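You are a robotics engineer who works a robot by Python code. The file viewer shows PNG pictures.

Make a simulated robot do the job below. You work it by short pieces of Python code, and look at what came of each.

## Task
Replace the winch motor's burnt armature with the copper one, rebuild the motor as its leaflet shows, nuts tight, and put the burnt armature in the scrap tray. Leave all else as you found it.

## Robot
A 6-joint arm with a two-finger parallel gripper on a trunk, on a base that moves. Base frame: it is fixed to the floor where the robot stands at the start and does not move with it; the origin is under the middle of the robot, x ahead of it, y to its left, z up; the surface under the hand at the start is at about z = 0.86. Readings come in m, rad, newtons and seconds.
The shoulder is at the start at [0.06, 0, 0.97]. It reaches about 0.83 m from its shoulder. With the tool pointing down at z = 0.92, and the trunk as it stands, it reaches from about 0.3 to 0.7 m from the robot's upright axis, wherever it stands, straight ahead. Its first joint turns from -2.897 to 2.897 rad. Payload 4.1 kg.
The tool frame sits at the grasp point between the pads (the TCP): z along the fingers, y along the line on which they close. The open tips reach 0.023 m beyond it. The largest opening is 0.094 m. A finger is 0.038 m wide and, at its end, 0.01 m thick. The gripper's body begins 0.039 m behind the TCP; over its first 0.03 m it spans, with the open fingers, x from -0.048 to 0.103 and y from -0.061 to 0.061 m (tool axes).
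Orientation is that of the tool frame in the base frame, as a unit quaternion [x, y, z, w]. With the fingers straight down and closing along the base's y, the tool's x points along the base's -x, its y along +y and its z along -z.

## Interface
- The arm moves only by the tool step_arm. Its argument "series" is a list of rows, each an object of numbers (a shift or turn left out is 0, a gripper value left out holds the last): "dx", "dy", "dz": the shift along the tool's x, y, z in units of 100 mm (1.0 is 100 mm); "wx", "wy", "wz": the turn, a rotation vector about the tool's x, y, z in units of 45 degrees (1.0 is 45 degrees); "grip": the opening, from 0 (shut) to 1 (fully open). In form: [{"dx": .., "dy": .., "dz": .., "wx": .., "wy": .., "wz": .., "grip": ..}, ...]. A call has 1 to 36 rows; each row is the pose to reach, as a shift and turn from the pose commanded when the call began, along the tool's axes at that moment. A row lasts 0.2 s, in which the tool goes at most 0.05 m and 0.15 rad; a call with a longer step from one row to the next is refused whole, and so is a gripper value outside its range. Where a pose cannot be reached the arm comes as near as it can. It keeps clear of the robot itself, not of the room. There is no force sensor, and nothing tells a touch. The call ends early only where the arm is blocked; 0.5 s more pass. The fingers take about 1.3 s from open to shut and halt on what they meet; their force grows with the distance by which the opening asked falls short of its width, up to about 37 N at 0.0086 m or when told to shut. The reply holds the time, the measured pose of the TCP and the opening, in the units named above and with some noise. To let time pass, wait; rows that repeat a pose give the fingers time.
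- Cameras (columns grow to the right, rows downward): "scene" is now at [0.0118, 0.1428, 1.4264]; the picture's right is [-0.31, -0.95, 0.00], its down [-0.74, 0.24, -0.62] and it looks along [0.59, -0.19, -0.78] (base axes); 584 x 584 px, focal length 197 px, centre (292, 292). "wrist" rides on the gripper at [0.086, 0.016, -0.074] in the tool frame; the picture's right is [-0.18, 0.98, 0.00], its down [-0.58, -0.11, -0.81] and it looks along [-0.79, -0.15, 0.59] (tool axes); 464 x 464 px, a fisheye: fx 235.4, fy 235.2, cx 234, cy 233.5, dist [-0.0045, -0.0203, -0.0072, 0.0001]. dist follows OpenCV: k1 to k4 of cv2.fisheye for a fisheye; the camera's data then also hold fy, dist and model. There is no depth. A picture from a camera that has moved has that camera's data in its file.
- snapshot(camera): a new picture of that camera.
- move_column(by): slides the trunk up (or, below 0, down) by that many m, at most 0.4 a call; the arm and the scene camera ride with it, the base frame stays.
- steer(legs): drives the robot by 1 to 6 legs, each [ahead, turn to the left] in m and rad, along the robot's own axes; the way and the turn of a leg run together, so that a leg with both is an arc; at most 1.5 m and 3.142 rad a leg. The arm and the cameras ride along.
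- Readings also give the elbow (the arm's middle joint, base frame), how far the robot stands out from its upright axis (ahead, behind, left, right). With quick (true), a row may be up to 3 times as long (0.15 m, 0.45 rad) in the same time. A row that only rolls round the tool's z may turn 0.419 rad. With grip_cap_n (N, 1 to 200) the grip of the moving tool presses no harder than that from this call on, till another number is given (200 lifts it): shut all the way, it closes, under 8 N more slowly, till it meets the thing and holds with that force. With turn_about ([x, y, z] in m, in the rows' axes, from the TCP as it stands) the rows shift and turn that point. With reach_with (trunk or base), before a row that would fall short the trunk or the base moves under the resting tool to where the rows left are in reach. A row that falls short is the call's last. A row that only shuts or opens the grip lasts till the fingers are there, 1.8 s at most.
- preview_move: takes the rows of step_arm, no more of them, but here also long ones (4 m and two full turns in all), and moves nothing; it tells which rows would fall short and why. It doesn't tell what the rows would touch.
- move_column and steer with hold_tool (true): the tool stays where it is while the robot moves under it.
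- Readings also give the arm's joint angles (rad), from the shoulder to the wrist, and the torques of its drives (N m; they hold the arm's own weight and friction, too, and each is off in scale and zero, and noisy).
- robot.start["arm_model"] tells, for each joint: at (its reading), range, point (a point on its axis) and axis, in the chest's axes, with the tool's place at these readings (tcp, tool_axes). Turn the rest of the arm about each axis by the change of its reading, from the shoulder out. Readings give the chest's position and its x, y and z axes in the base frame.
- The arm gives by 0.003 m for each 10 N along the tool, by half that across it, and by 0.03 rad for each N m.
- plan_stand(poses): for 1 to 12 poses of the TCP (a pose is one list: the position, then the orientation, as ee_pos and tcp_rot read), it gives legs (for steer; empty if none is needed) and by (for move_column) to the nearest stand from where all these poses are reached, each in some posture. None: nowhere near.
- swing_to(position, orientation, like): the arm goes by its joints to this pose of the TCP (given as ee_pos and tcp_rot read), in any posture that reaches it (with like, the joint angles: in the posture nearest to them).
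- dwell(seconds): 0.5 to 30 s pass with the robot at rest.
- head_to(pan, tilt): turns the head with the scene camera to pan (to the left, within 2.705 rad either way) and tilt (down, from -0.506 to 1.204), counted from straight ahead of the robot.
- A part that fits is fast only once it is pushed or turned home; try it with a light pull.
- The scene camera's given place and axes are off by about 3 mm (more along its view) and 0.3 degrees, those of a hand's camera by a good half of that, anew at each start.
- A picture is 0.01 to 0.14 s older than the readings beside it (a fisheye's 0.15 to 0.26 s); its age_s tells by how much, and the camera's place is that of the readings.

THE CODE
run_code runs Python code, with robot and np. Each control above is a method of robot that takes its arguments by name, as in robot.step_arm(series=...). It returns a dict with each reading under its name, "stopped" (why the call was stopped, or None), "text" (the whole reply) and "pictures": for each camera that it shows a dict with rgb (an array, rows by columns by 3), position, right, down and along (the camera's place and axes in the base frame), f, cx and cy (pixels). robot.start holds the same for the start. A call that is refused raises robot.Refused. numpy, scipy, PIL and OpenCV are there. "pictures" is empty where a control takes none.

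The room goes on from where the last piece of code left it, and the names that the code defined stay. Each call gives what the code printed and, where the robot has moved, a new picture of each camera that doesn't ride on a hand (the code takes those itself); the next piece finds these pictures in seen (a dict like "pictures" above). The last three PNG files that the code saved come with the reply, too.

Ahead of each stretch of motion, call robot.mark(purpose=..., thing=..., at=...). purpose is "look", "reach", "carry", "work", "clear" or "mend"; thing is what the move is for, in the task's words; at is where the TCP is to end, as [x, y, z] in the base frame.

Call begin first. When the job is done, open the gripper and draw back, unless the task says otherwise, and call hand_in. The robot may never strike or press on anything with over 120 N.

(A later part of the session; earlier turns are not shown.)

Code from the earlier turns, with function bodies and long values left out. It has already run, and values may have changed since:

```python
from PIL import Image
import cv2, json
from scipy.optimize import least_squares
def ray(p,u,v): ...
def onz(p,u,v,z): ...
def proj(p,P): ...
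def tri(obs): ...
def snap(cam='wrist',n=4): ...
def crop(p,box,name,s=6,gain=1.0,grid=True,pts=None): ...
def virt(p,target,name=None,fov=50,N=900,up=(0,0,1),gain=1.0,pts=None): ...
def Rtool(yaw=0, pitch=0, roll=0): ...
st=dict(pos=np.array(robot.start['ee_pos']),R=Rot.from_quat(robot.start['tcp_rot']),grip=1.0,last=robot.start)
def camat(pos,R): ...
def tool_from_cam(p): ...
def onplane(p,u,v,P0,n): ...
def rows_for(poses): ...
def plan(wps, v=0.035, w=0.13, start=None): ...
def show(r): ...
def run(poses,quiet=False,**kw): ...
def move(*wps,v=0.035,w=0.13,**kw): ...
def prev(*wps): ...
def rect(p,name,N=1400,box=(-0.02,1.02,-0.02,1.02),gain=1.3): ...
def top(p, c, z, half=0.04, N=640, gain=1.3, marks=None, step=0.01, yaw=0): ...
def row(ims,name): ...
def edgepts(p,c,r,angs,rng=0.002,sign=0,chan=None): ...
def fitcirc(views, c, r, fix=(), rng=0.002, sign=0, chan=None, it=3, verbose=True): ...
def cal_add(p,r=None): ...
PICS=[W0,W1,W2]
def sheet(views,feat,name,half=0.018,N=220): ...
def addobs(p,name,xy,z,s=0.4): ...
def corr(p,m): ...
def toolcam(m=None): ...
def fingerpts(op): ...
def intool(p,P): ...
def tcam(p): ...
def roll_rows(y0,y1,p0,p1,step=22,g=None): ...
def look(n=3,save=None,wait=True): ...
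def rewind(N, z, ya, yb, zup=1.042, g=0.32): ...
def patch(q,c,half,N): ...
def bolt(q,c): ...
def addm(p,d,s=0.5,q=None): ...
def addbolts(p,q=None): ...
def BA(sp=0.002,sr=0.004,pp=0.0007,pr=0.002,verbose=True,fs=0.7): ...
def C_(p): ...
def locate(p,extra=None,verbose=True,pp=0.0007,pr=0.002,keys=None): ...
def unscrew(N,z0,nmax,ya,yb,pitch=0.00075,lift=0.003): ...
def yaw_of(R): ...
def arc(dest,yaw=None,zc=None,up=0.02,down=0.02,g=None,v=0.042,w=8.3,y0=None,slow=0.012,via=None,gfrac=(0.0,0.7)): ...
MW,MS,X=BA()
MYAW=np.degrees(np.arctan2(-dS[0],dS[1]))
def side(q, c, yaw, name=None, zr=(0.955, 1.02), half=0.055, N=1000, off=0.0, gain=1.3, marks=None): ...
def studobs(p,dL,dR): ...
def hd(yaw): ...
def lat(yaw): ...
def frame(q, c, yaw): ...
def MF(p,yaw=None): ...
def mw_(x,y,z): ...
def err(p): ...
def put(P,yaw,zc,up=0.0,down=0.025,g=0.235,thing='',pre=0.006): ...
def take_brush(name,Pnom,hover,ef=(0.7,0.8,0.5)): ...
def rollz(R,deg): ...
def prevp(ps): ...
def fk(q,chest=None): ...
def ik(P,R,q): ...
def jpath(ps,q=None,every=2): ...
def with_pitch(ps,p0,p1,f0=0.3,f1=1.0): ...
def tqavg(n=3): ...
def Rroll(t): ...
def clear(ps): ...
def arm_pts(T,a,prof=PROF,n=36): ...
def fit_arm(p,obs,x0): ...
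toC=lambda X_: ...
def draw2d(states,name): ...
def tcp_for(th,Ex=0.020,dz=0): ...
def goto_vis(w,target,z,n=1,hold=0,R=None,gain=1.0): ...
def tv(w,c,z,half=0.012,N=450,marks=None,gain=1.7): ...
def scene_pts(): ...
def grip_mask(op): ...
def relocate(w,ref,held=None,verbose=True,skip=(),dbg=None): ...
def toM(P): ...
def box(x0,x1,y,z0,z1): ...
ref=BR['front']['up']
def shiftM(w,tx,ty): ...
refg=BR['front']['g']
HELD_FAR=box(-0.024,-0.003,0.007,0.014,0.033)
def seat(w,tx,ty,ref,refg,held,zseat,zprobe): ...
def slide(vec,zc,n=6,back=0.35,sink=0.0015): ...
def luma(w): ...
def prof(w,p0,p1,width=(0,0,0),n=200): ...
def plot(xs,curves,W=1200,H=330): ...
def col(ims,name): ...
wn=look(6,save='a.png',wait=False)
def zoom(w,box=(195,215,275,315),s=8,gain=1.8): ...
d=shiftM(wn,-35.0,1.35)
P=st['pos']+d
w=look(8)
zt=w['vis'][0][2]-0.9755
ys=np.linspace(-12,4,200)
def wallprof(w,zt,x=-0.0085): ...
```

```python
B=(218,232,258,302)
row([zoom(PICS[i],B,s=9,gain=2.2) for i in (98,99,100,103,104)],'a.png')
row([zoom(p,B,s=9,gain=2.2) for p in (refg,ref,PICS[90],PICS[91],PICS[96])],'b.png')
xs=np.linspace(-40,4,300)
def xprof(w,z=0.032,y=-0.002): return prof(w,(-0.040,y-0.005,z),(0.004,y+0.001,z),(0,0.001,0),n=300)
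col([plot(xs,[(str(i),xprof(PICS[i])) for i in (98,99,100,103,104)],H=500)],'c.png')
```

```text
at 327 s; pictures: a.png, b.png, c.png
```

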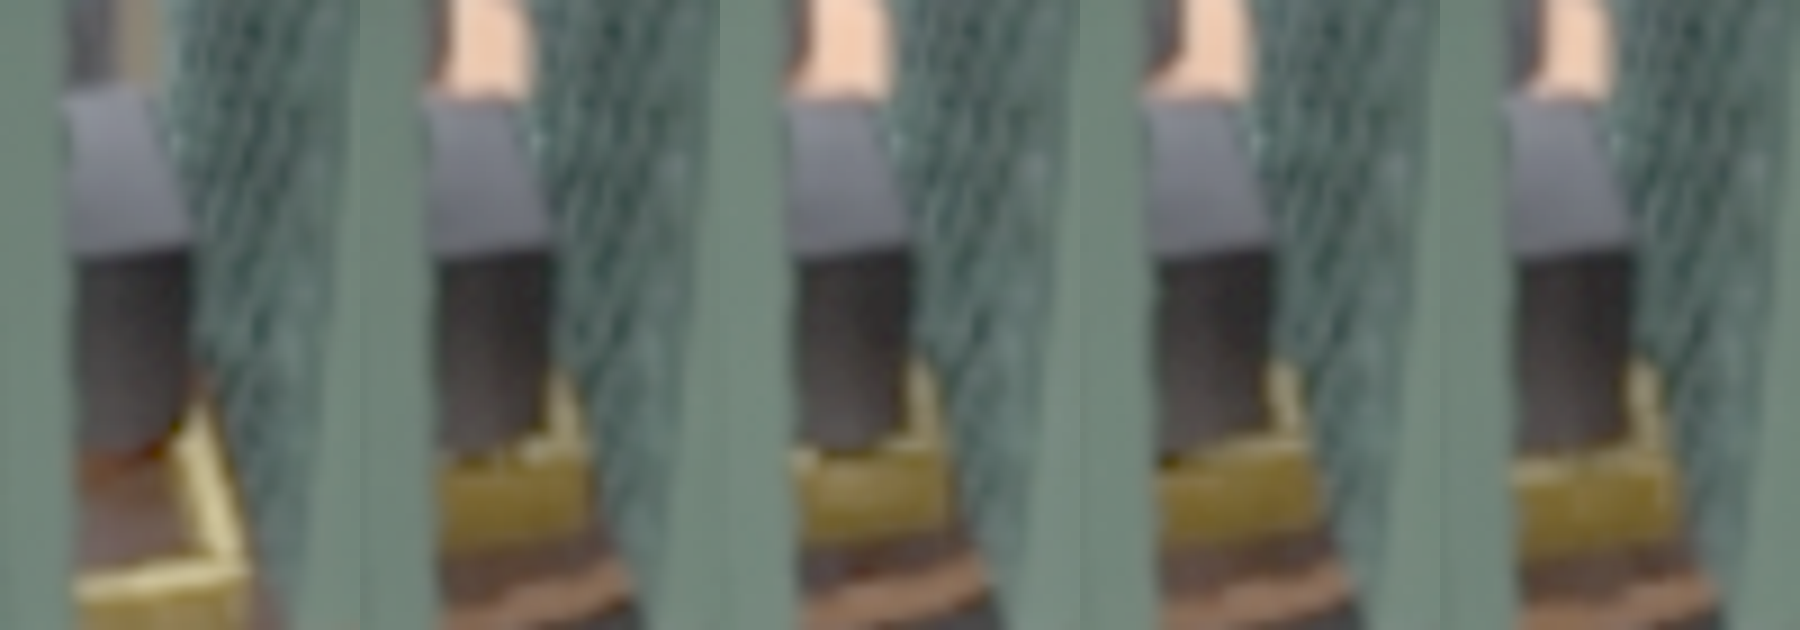

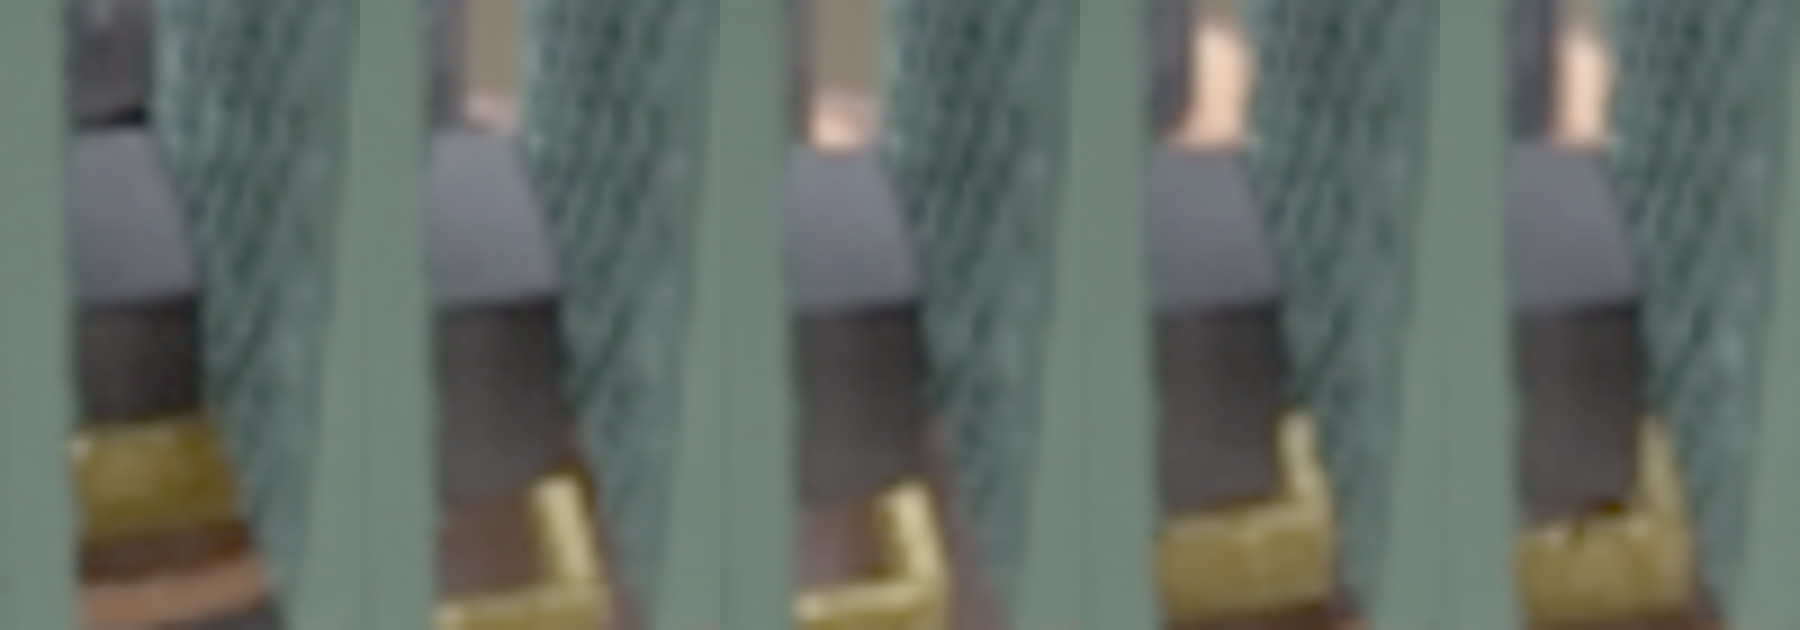

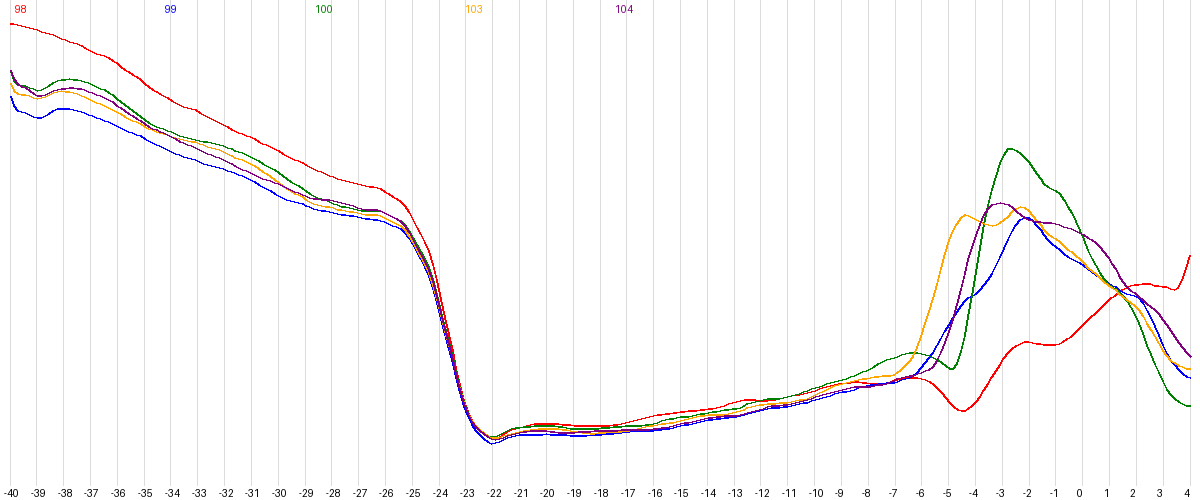

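```python
def profc(w,p0,p1,width=(0,0,0),n=300):
    tc=tcam(w); I=w['rgb'].astype(np.float32); t=np.linspace(0,1,n)[:,None]; o=[]
    for k in np.linspace(-1,1,7):
        m=proj(tc,np.array(p0)+(np.array(p1)-p0)*t+k*np.array(width)).astype(np.float32); o.append(cv2.remap(I,m[None,:,0],m[None,:,1],cv2.INTER_CUBIC)[0])
    return np.mean(o,0)
xs=np.linspace(-26,8,300)
def xp(w): return profc(w,(-0.026,-0.0045,0.032),(0.008,-0.001,0.032),(0,0.0015,0))
L=[('98',PICS[98]),('ref',ref),('90',PICS[90]),('refg',refg),('104',PICS[104])]
col([plot(xs,[(n,xp(p).mean(1)) for n,p in L],H=400),plot(xs,[(n,np.clip((xp(p)[:,0]-xp(p)[:,2])/xp(p).mean(1),0,1.0)) for n,p in L],H=400)],'c.png')
for p in (refg,ref): print(np.round(toM(p['vis'][0])*1000,2) if 'vis' in p else None, np.round(toM(p['cmd'][0])*1000,2))
print(toolcam(MW)['position'])
```

```text
[ -30.34    0.22 1000.11] [-30.58   0.96 999.77]
[ -30.03   -0.02 1017.5 ] [ -30.58    0.96 1017.77]
[ 0.0845  0.017  -0.0727]
at 327 s; pictures: c.png
```

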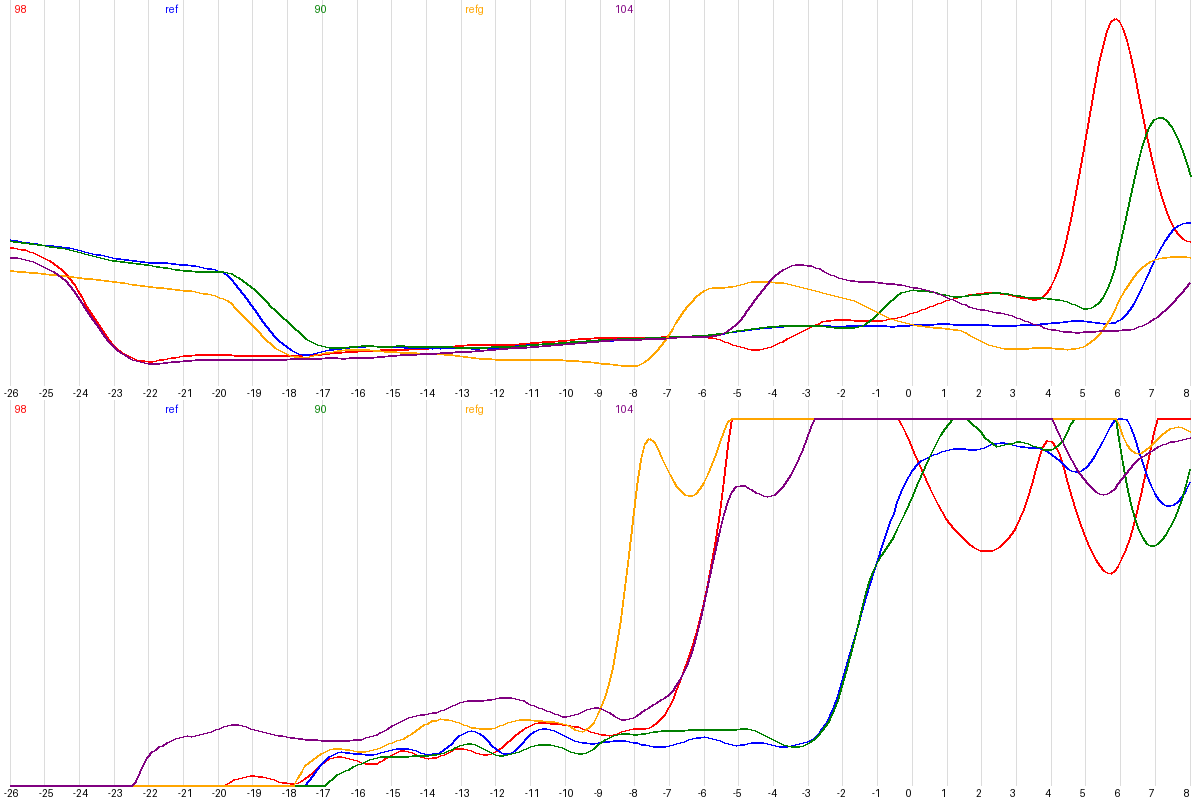

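```python
for i in (89,97):
    Image.fromarray(np.clip(255*(PICS[i]['rgb'][::-1,::-1]/255.)**(1/1.6),0,255).astype(np.uint8)).crop((150,190,400,400)).resize((1250,1050),Image.BICUBIC).save({89:'a.png',97:'b.png'}[i])
    print(PICS[i]['rd']['ee_pos'],PICS[i]['cmd'][0])
```

```text
[0.3755, 0.116, 0.9099] [0.3743 0.1174 0.91  ]
[0.3718, 0.117, 0.8922] [0.3712 0.1168 0.8915]
at 327 s; pictures: a.png, b.png
```

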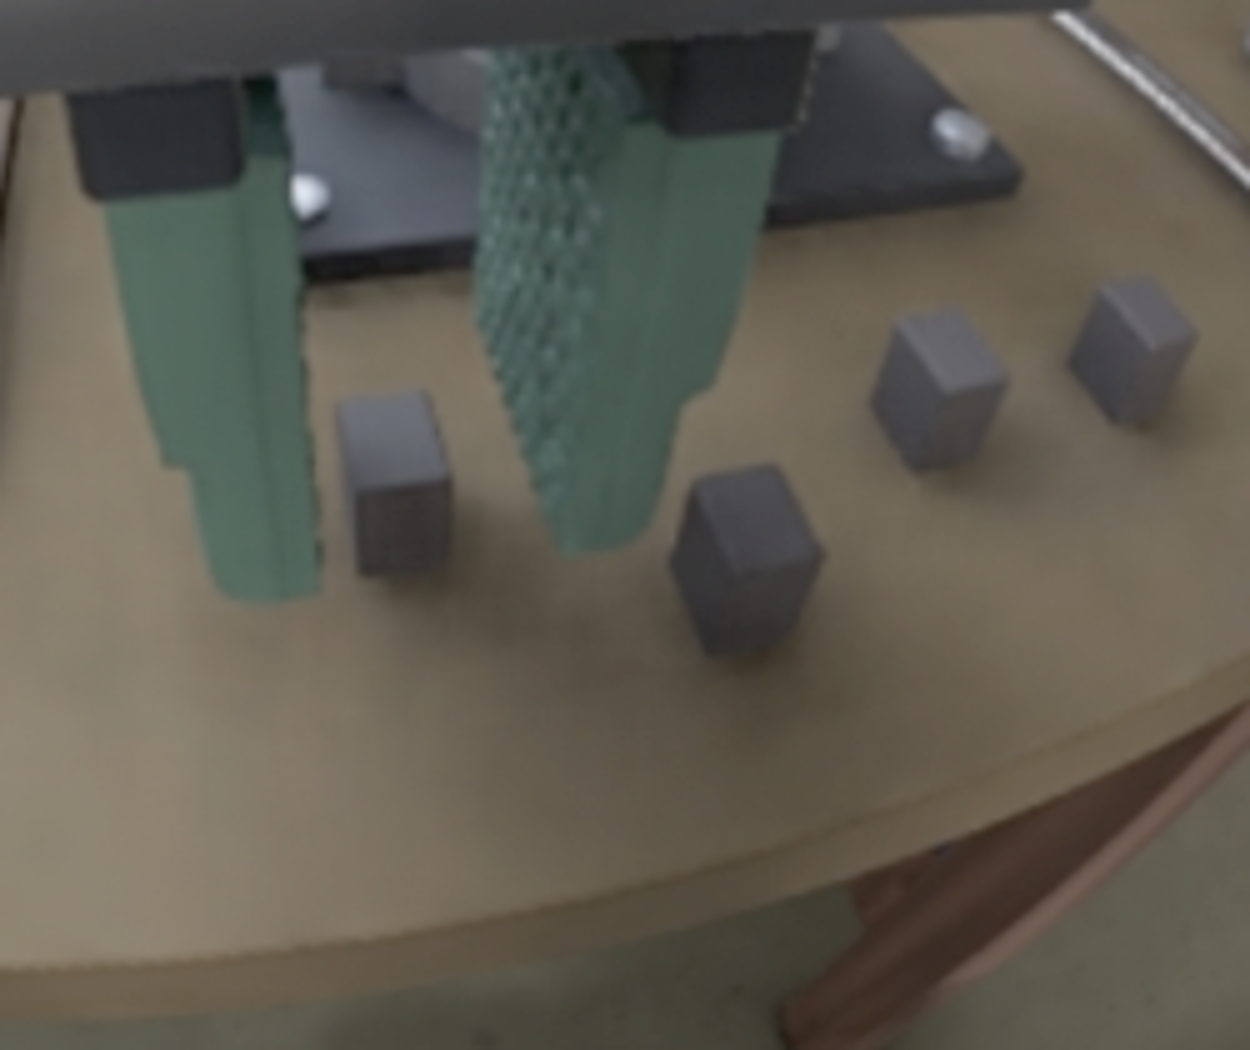

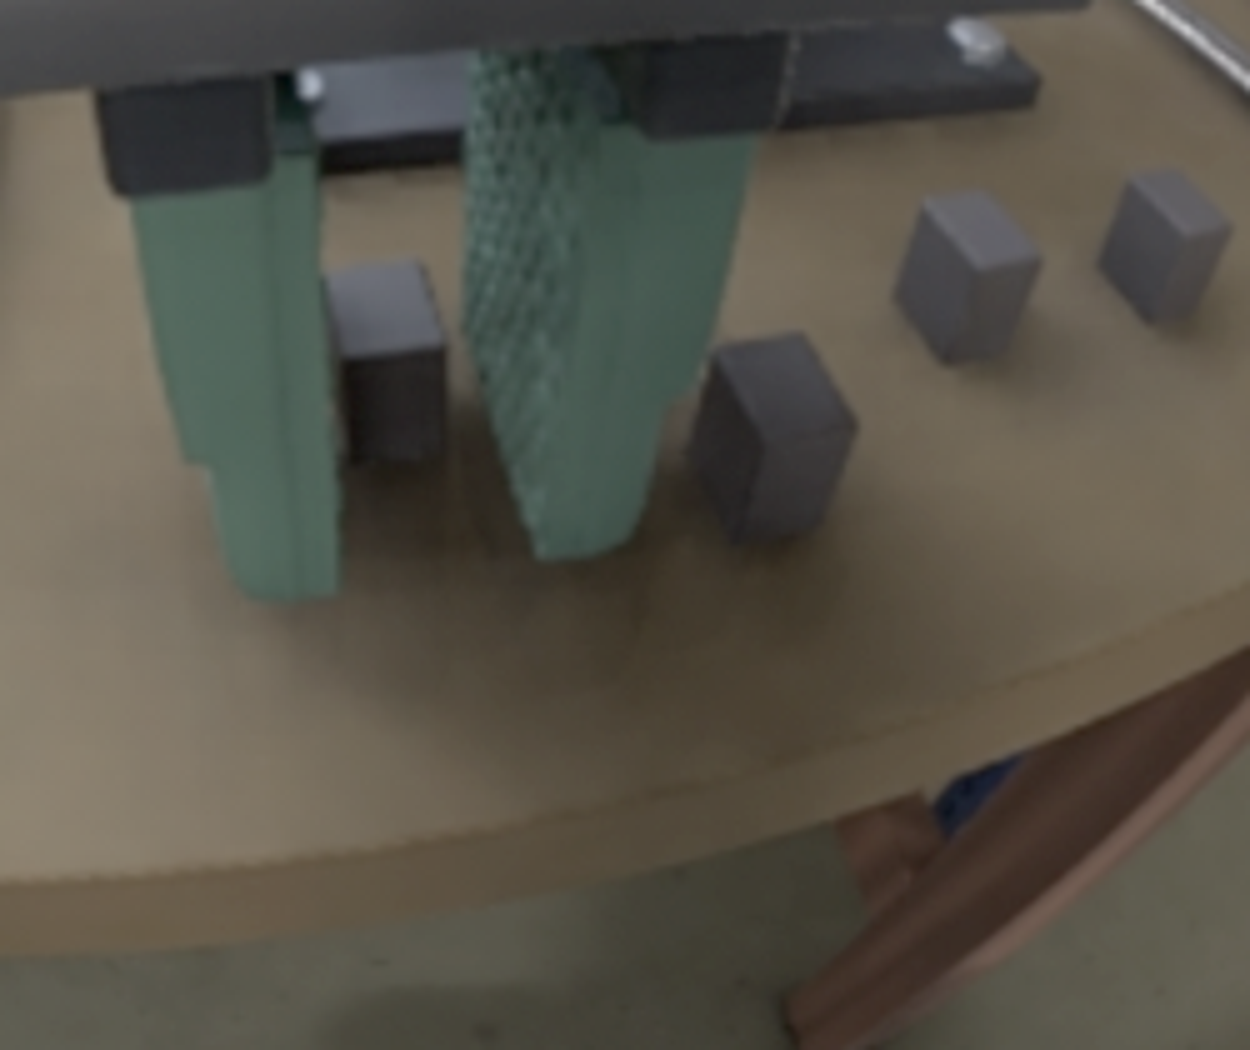

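```python
def uvz(X,Y,x0=150,y0=190,s=5): return np.array([463-(x0+X/s-0.5),463-(y0+Y/s-0.5)])
obs={97:{'back':dict(tFL=(718,345),tFR=(803,333),tNR=(858,422),tNL=(765,442),bNL=(735,543),bNR=(815,530),bFL=(688,455)),
 'right':dict(tFL=(922,200),tFR=(985,192),tNR=(1042,260),tNL=(975,270),bNL=(948,362),bNR=(1005,352),bFL=(895,295)),
 'left':dict(tFL=(1128,178),tFR=(1178,172),tNR=(1230,228),tNL=(1182,238),bNL=(1152,323),bNR=(1195,313),bFL=(1100,262)),
 'front':dict(tFL=(325,272),tFR=(420,260),tNR=(447,345),tNL=(343,360),bNL=(352,463),bNR=(443,455))},
 89:{'back':dict(tFL=(697,475),tFR=(775,463),tNR=(825,552),tNL=(738,570),bNL=(708,657),bNR=(785,645),bFL=(670,565)),
 'right':dict(tFL=(897,317),tFR=(958,310),tNR=(1010,378),tNL=(945,390),bNL=(915,470),bNR=(972,462),bFL=(872,403)),
 'left':dict(tFL=(1103,283),tFR=(1150,277),tNR=(1197,335),tNL=(1152,347),bNL=(1122,427),bNR=(1163,415),bFL=(1070,362)),
 'front0':dict(tFL=(337,402),tFR=(425,390),tNR=(452,477),tNL=(355,488),bNL=(360,577),bNR=(448,570))}}
names=['back','right','left','front','front0']
def corner(c,yaw,dims,k,zb=0.860):
    L,W,H=dims; return np.array([c[0],c[1],zb+(H if k[0]=='t' else 0)])+hd(yaw)*L/2*(1 if k[1]=='F' else -1)+lat(yaw)*W/2*(1 if k[2]=='L' else -1)
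def res(x):
    o=[]
    for i in obs:
        q=C_(PICS[i])
        for n,d in obs[i].items():
            j=names.index(n); c=x[3+3*j:5+3*j]/1000; yw=x[5+3*j]
            for k,uv in d.items(): o.append(proj(q,corner(c,yw,x[:3]/1000,k))-uvz(*uv))
    return np.ravel(o)
x0=[16,12,16]
for n,P in zip(names,[mw_(-0.125,0.02,0),mw_(-0.105,-0.02,0),mw_(-0.105,-0.06,0),mw_(-0.105,0.06,0),mw_(-0.105,0.06,0)]): x0+=[P[0]*1000,P[1]*1000,MYAW]
s=least_squares(res,x0); print(np.round(s.x[:3],2),np.sqrt(np.mean(s.fun**2)))
for j,n in enumerate(names): print(n,np.round(toM([s.x[3+3*j]/1000,s.x[4+3*j]/1000,0.86])*1000,2),np.round(s.x[5+3*j]-MYAW,1))
print(np.round(toM(tool_from_cam(C_(PICS[97]))[0])*1000,2),np.round(toM(tool_from_cam(C_(PICS[89]))[0])*1000,2))
```

```text
[14.84 10.9  17.  ] 0.6863257207264832
back [-124.9    20.73  860.  ] -1.1
right [-104.55  -19.62  860.  ] -0.8
left [-105.91  -59.68  860.  ] -1.1
front [-104.42   60.83  860.  ] -0.1
front0 [-103.7    59.89  860.  ] -0.3
[-114.37   61.86  889.66] [-111.54   61.44  909.32]
at 327 s; pictures: none, as the robot has not moved
```

```python
ims=[]
for i in (88,98,90):
    q=MF(PICS[i]); ims.append(top(q,(-0.020,0),0.9753,0.016,600,gain=1.7,step=0.002))
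row(ims,'a.png')
ims=[]
for i in (88,104):
    q=MF(PICS[i]); ims.append(top(q,(0,0.0),0.9753,0.04,800,gain=1.7,step=0.005))
row(ims,'b.png')
```

```text
at 327 s; pictures: a.png, b.png
```

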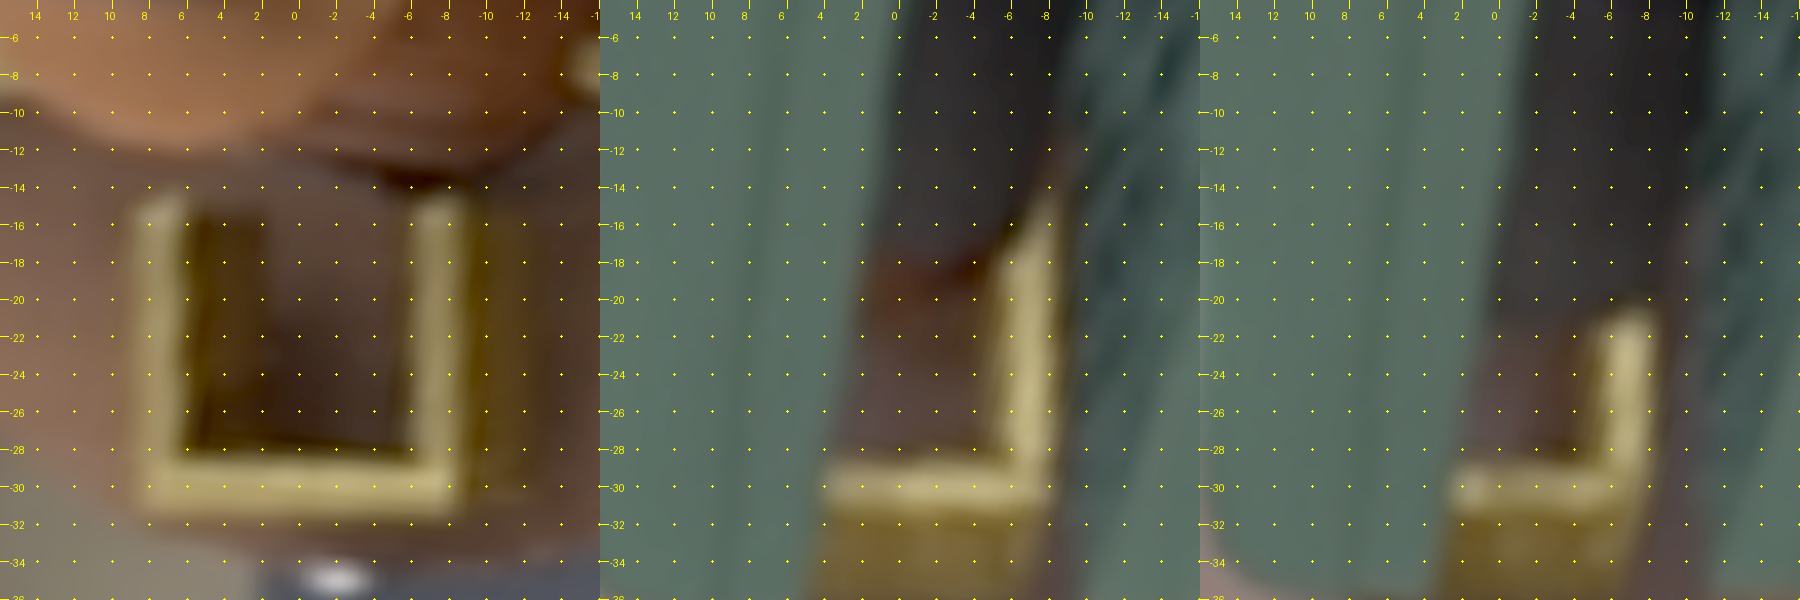

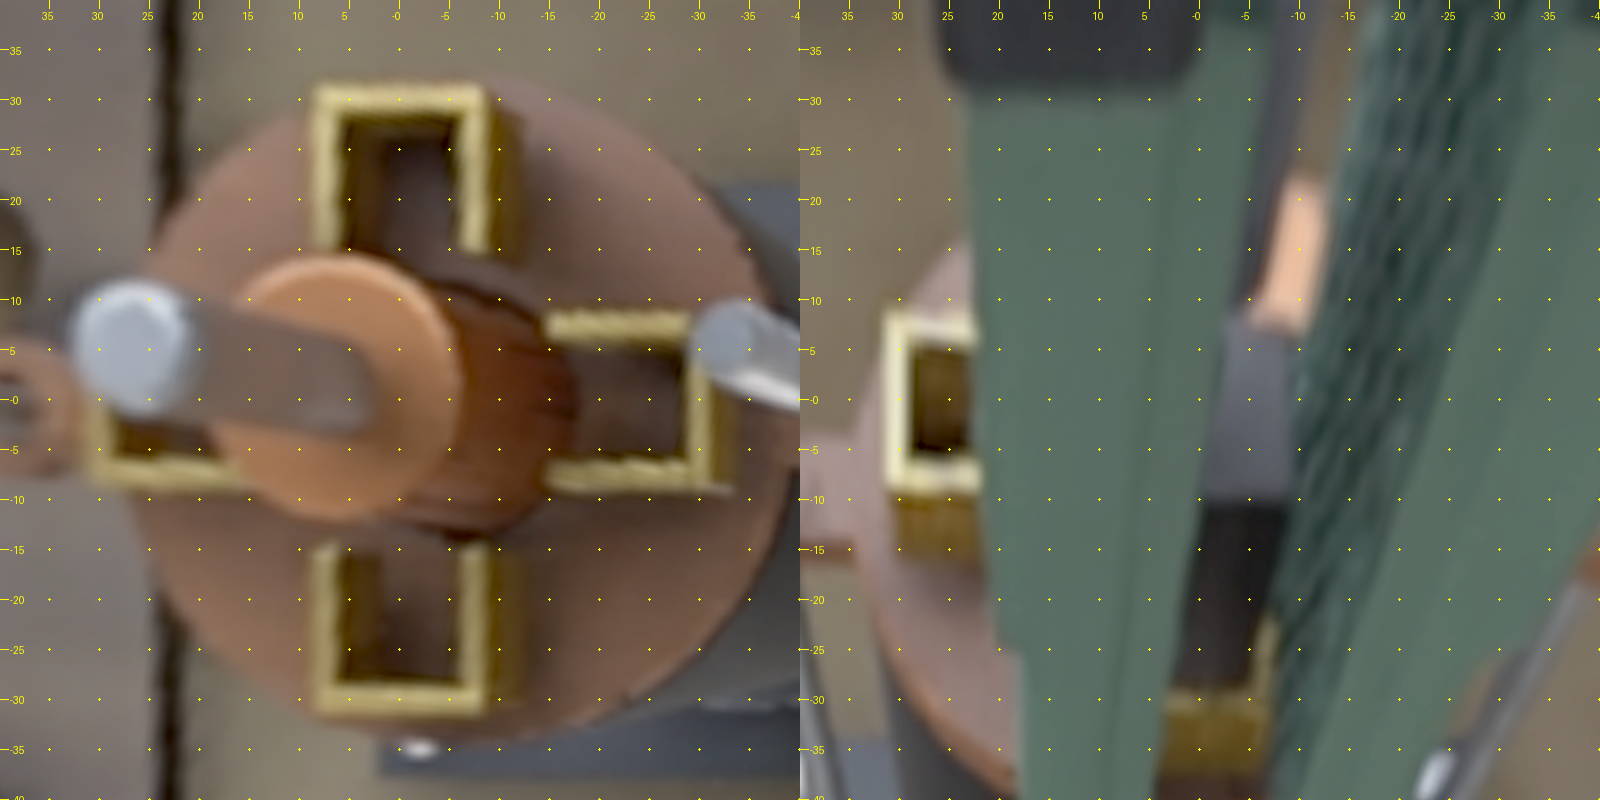

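```python
d=shiftM(w,-33.5,1.0); print(d*1000)
P=st['pos']+d
robot.mark(purpose='carry',thing='front brush',at=[P[0],P[1],1.0])
r=move(dict(p=P,n=1,hold=1),dict(p=[P[0],P[1],1.004],v=0.0015),quiet=True)
w=look(6); locate(w,verbose=False); relocate(w,ref,HELD_FAR); show(st['last'])
ok=w['vis'][0][2]-st['pos'][2]<0.0016; print(ok)
if ok:
    r=move(dict(p=[P[0],P[1],0.9997],v=0.002),quiet=True)
    w=look(6); locate(w,verbose=False); relocate(w,refg,HELD_FAR); show(st['last'])
row([zoom(w),zoom(refg)],'a.png')
```

```text
[1.4492 0.1355 0.    ]
matched 15 med res 0.39 pos(motor) [ -33.55    1.48 1007.  ] vis-cmd [ 0.5 -0.8  3. ] [0.19 0.05 0.13]
   plate features [('earL', [-0.2, -0.5])]
t 328.6 pos [0.464, 0.0728, 1.0063] err [ 0.6 -0.2  2.3] rerr [-0.11 -0.01  0.01] open 0.0106 stop None
   q [-0.178, 0.155, 0.0, 1.789, -0.002, 1.197, 0.021] tq [-0.17, -10.52, 0.94, -5.31, 0.06, 0.04, 0.03]
False
at 329 s; pictures: scene, a.png
```

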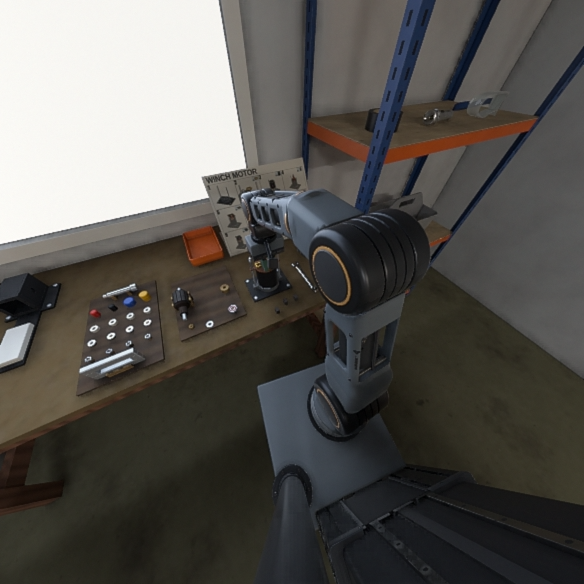

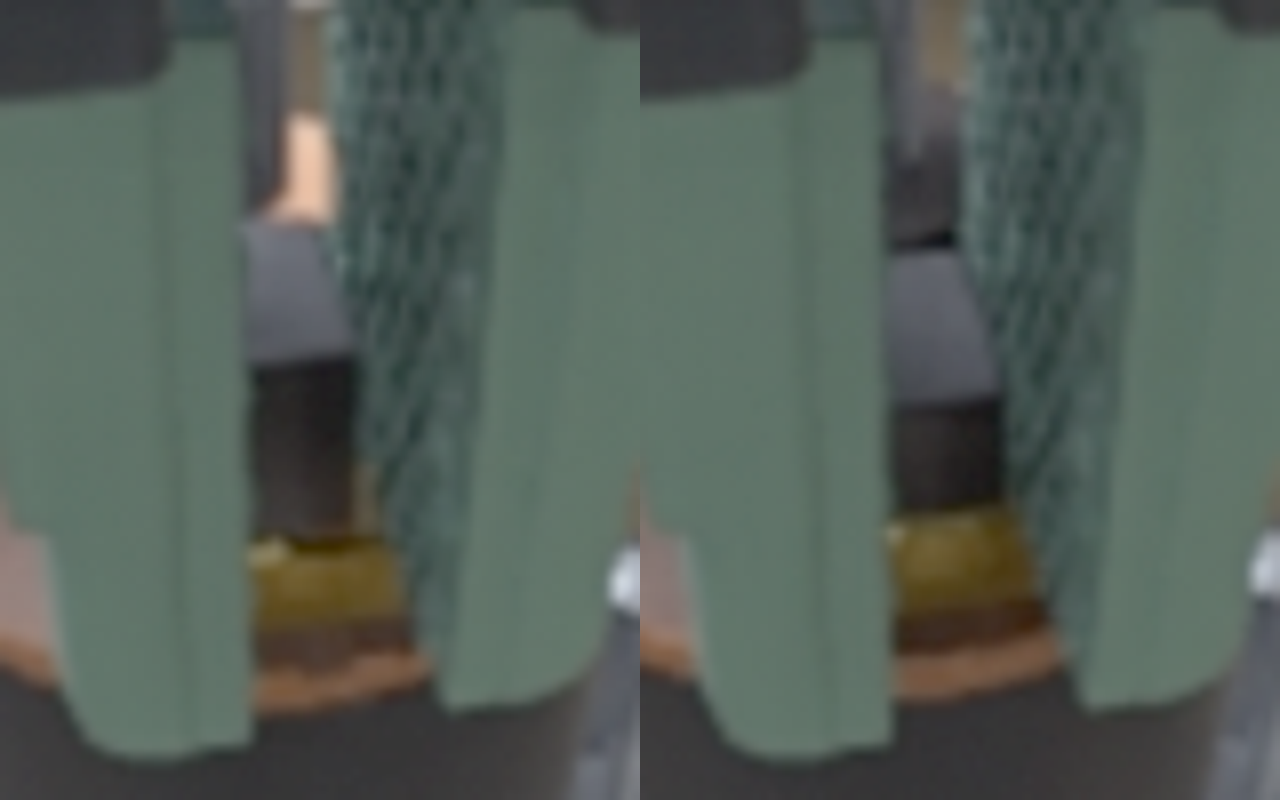

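```python
w105=w
zt=0.0317
col([plot(ys,[(str(i),wallprof(PICS[i],PICS[i]['vis'][0][2]-0.9753)) for i in (99,100,103,104,105)],H=400),
     plot(np.linspace(-12,16,300),[(str(i),prof(PICS[i],(-0.012,-0.0035,PICS[i]['vis'][0][2]-0.9753),(0.016,-0.001,PICS[i]['vis'][0][2]-0.9753),(0,0.0015,0),n=300)) for i in (99,100,103,104,105)],H=400)],'b.png')
row([tv(PICS[i],(-0.005,-0.002),PICS[i]['vis'][0][2]-0.9753,0.01,450,gain=2.2) for i in (100,103,104,105)],'a.png')
row([top(MF(PICS[i]),(0,0.03),0.9753,0.016,450,gain=1.4,step=0.002) for i in (100,103,104,105)],'c.png')
```

```text
at 329 s; pictures: b.png, a.png, c.png
```

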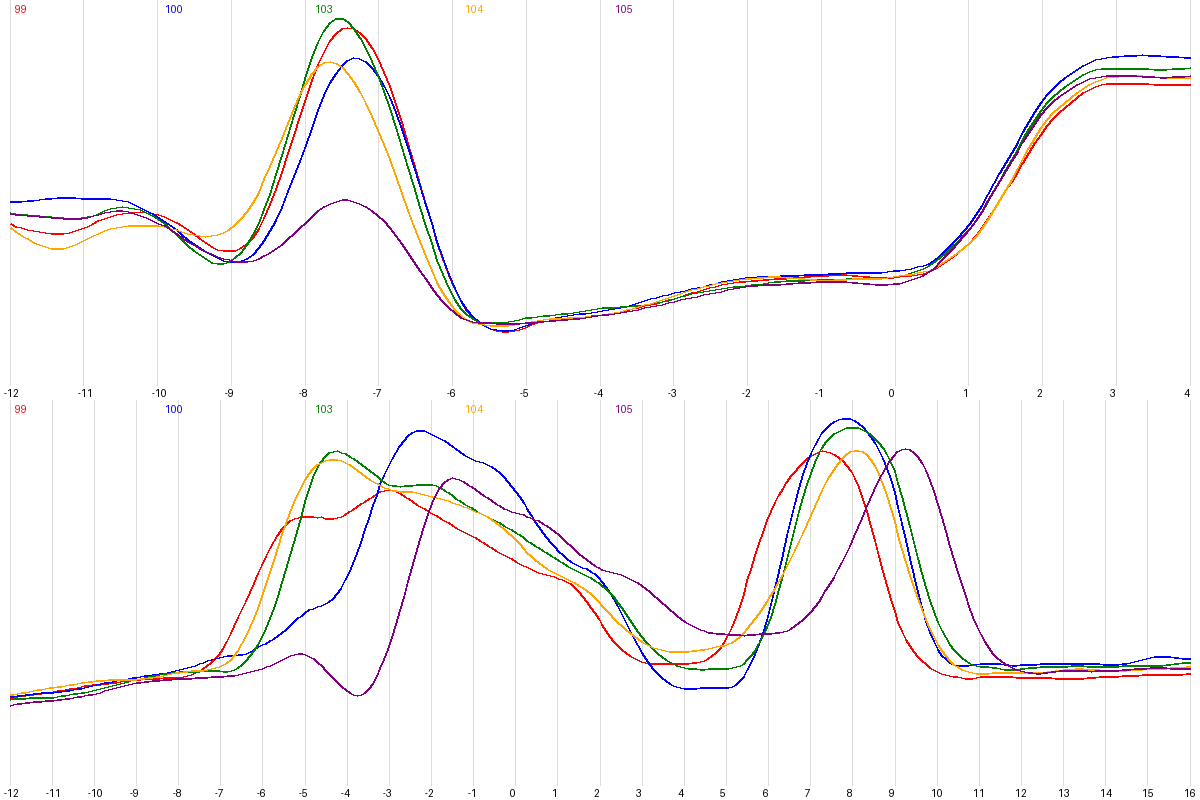

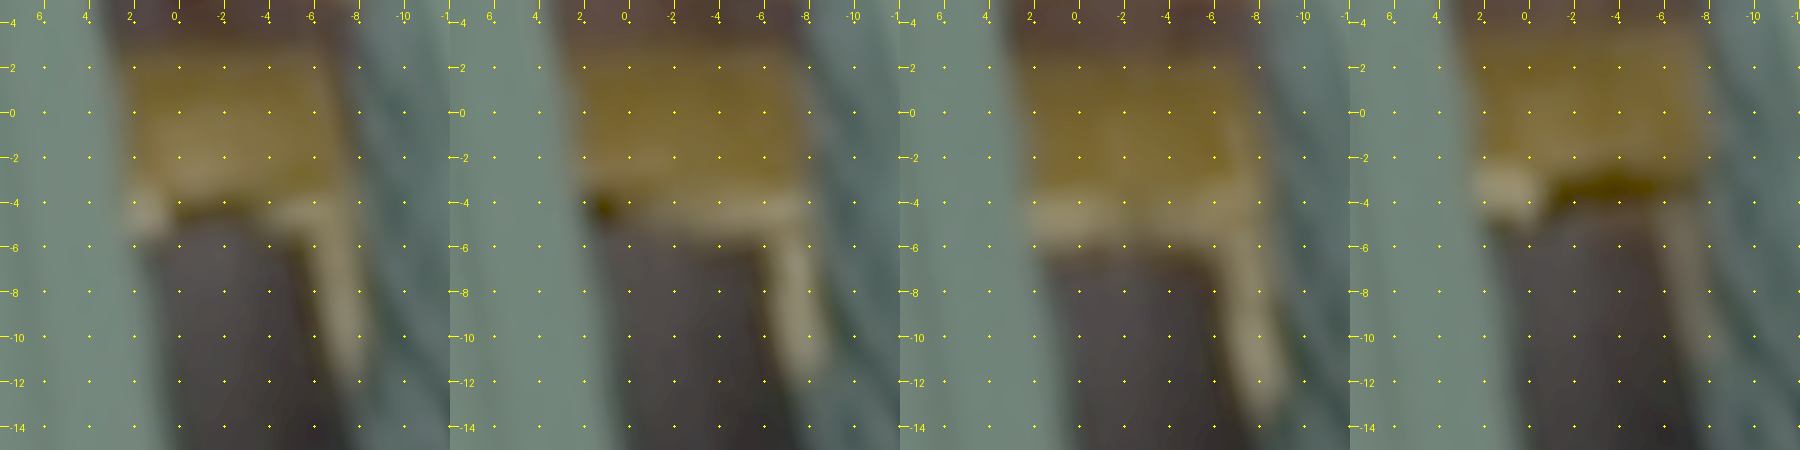

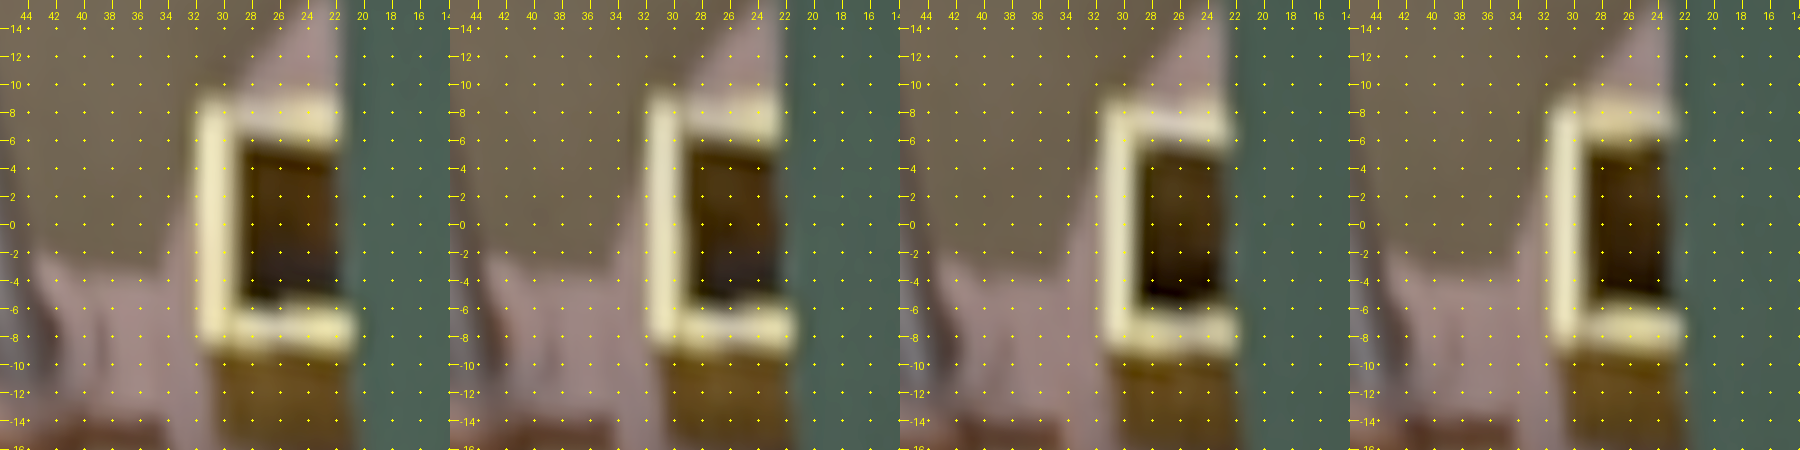

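```python
P=st['pos'].copy(); print(np.round(toM(P)*1000,2))
vec=-0.0013*lat(MYAW)
robot.mark(purpose='work',thing='front brush',at=(P+vec-[0,0,0.004]).tolist())
ps=[(P+vec*i/4+[0,0,0.001],st['R'],0.0) for i in range(1,5)]+[(P+vec,st['R'],0.0)]
r=run(ps,quiet=True)
w=look(6); locate(w,verbose=False); relocate(w,ref,HELD_FAR); show(st['last'])
ok=w['vis'][0][2]-st['pos'][2]<0.0016; print(ok)
if ok:
    P=st['pos']; r=move(dict(p=[P[0],P[1],0.9997],v=0.002),quiet=True)
    w=look(6); locate(w,verbose=False); relocate(w,refg,HELD_FAR); show(st['last'])
row([zoom(w),zoom(refg)],'a.png')
```

```text
[ -33.94    2.3  1004.  ]
matched 15 med res 0.3 pos(motor) [ -33.14    0.74 1006.93] vis-cmd [ 0.8 -0.1  2.9] [0.32 0.01 0.17]
   plate features [('earL', [-0.4, -0.6])]
t 330.3 pos [0.4647, 0.072, 1.0074] err [1.1 0.3 3.4] rerr [0.11 0.01 0.12] open 0.0106 stop None
   q [-0.175, 0.155, 0.0, 1.787, 0.003, 1.197, 0.014] tq [0.79, -9.61, 1.02, -4.83, -0.36, -0.11, 0.05]
False
at 330 s; pictures: scene, a.png
```

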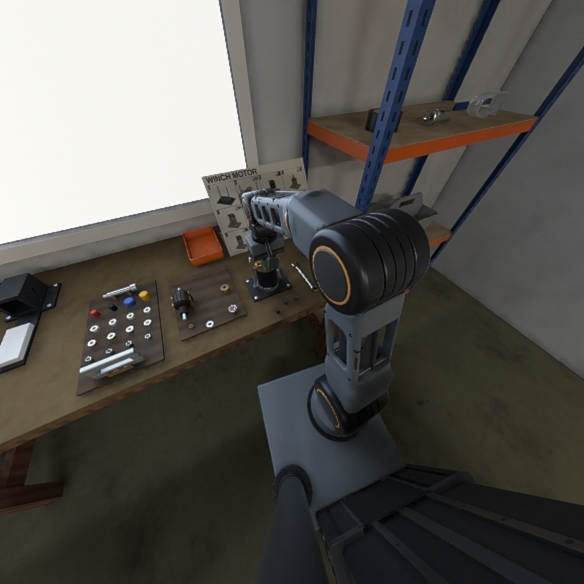

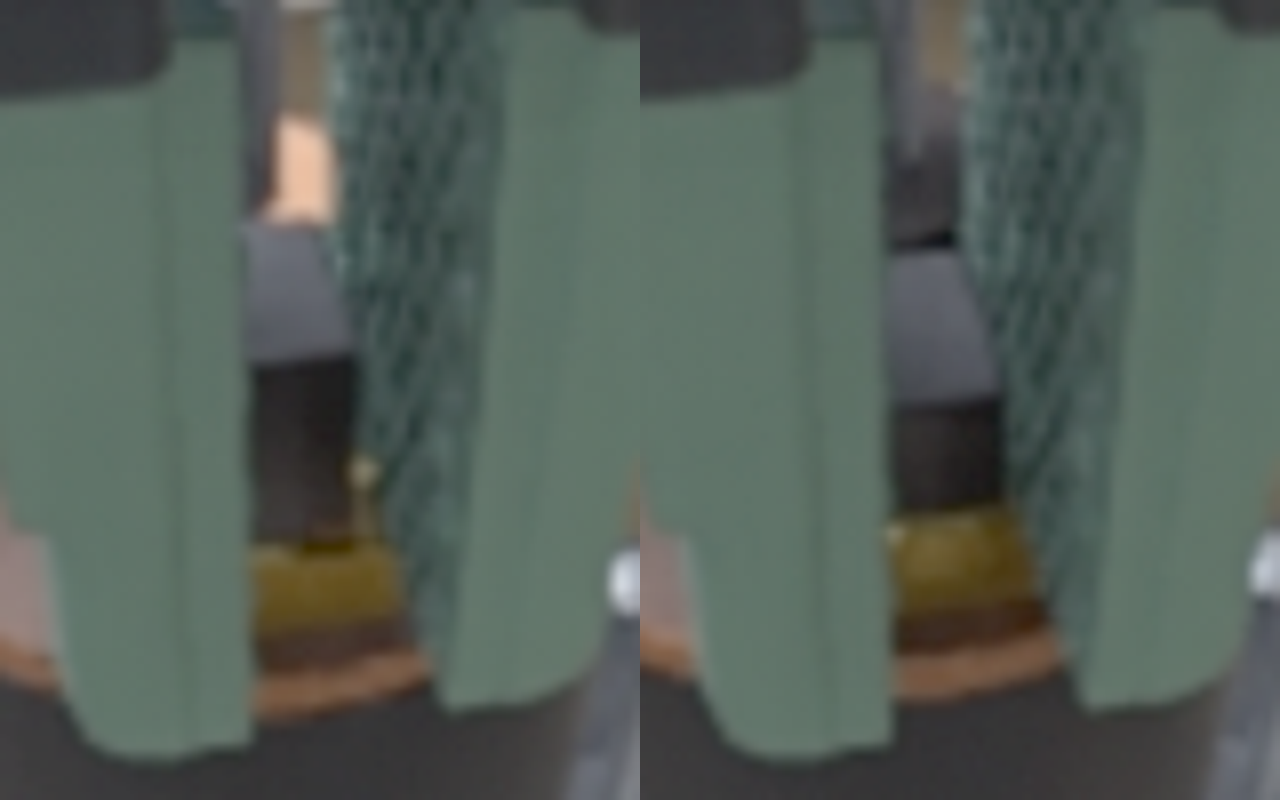

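```python
w106=w
row([top(MF(p),(0,0.0),0.9687,0.062,900,gain=1.6,step=0.01) for p in (refg,w)],'a.png')
def mprof(p,p0,p1,width,n=300):
    q=MF(p); Y=cv2.cvtColor(p['rgb'].astype(np.float32),cv2.COLOR_RGB2GRAY); t=np.linspace(0,1,n)[:,None]; o=[]
    for k in np.linspace(-1,1,7):
        m=proj(q,np.array(p0)+(np.array(p1)-p0)*t+k*np.array(width)).astype(np.float32); o.append(cv2.remap(Y,m[None,:,0],m[None,:,1],cv2.INTER_CUBIC)[0])
    return np.mean(o,0)
L=[('refg',refg),('ref',ref),('98',PICS[98]),('104',PICS[104]),('106',w)]
col([plot(np.linspace(24,38,300),[(n,mprof(p,(-0.002,0.024,0.9753),(-0.002,0.038,0.9753),(0.003,0,0))) for n,p in L],H=300),
     plot(np.linspace(-14,14,300),[(n,mprof(p,(-0.014,0.027,0.9753),(0.014,0.027,0.9753),(0,0.001,0))) for n,p in L],H=300),
     plot(np.linspace(-44,-26,300),[(n,mprof(p,(-0.044,-0.002,0.9687),(-0.026,-0.002,0.9687),(0,0.001,0))) for n,p in L],H=300)],'b.png')
for n,p in L: print(n,np.round(toM(p['vis'][0])*1000,2),np.round((p['vis'][1]*p['cmd'][1].inv()).as_rotvec(degrees=True),2),np.round(toM(p['vis'][0]+p['vis'][1].apply([-0.013,0,0.032]))*1000,2))
```

```text
refg [ -30.34    0.22 1000.11] [ 0.08  0.08 -0.21] [-17.38   0.23 968.09]
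ref [ -30.03   -0.02 1017.5 ] [ 0.13  0.17 -0.3 ] [-17.11   0.   985.46]
98 [ -32.94    1.51 1019.13] [0.09 0.16 0.09] [-20.02   1.6  987.1 ]
104 [ -34.95    1.09 1008.71] [0.11 0.11 0.1 ] [-22.     1.18 976.69]
106 [ -33.14    0.74 1006.93] [0.32 0.01 0.17] [-20.12   0.95 974.94]
at 330 s; pictures: a.png, b.png
```

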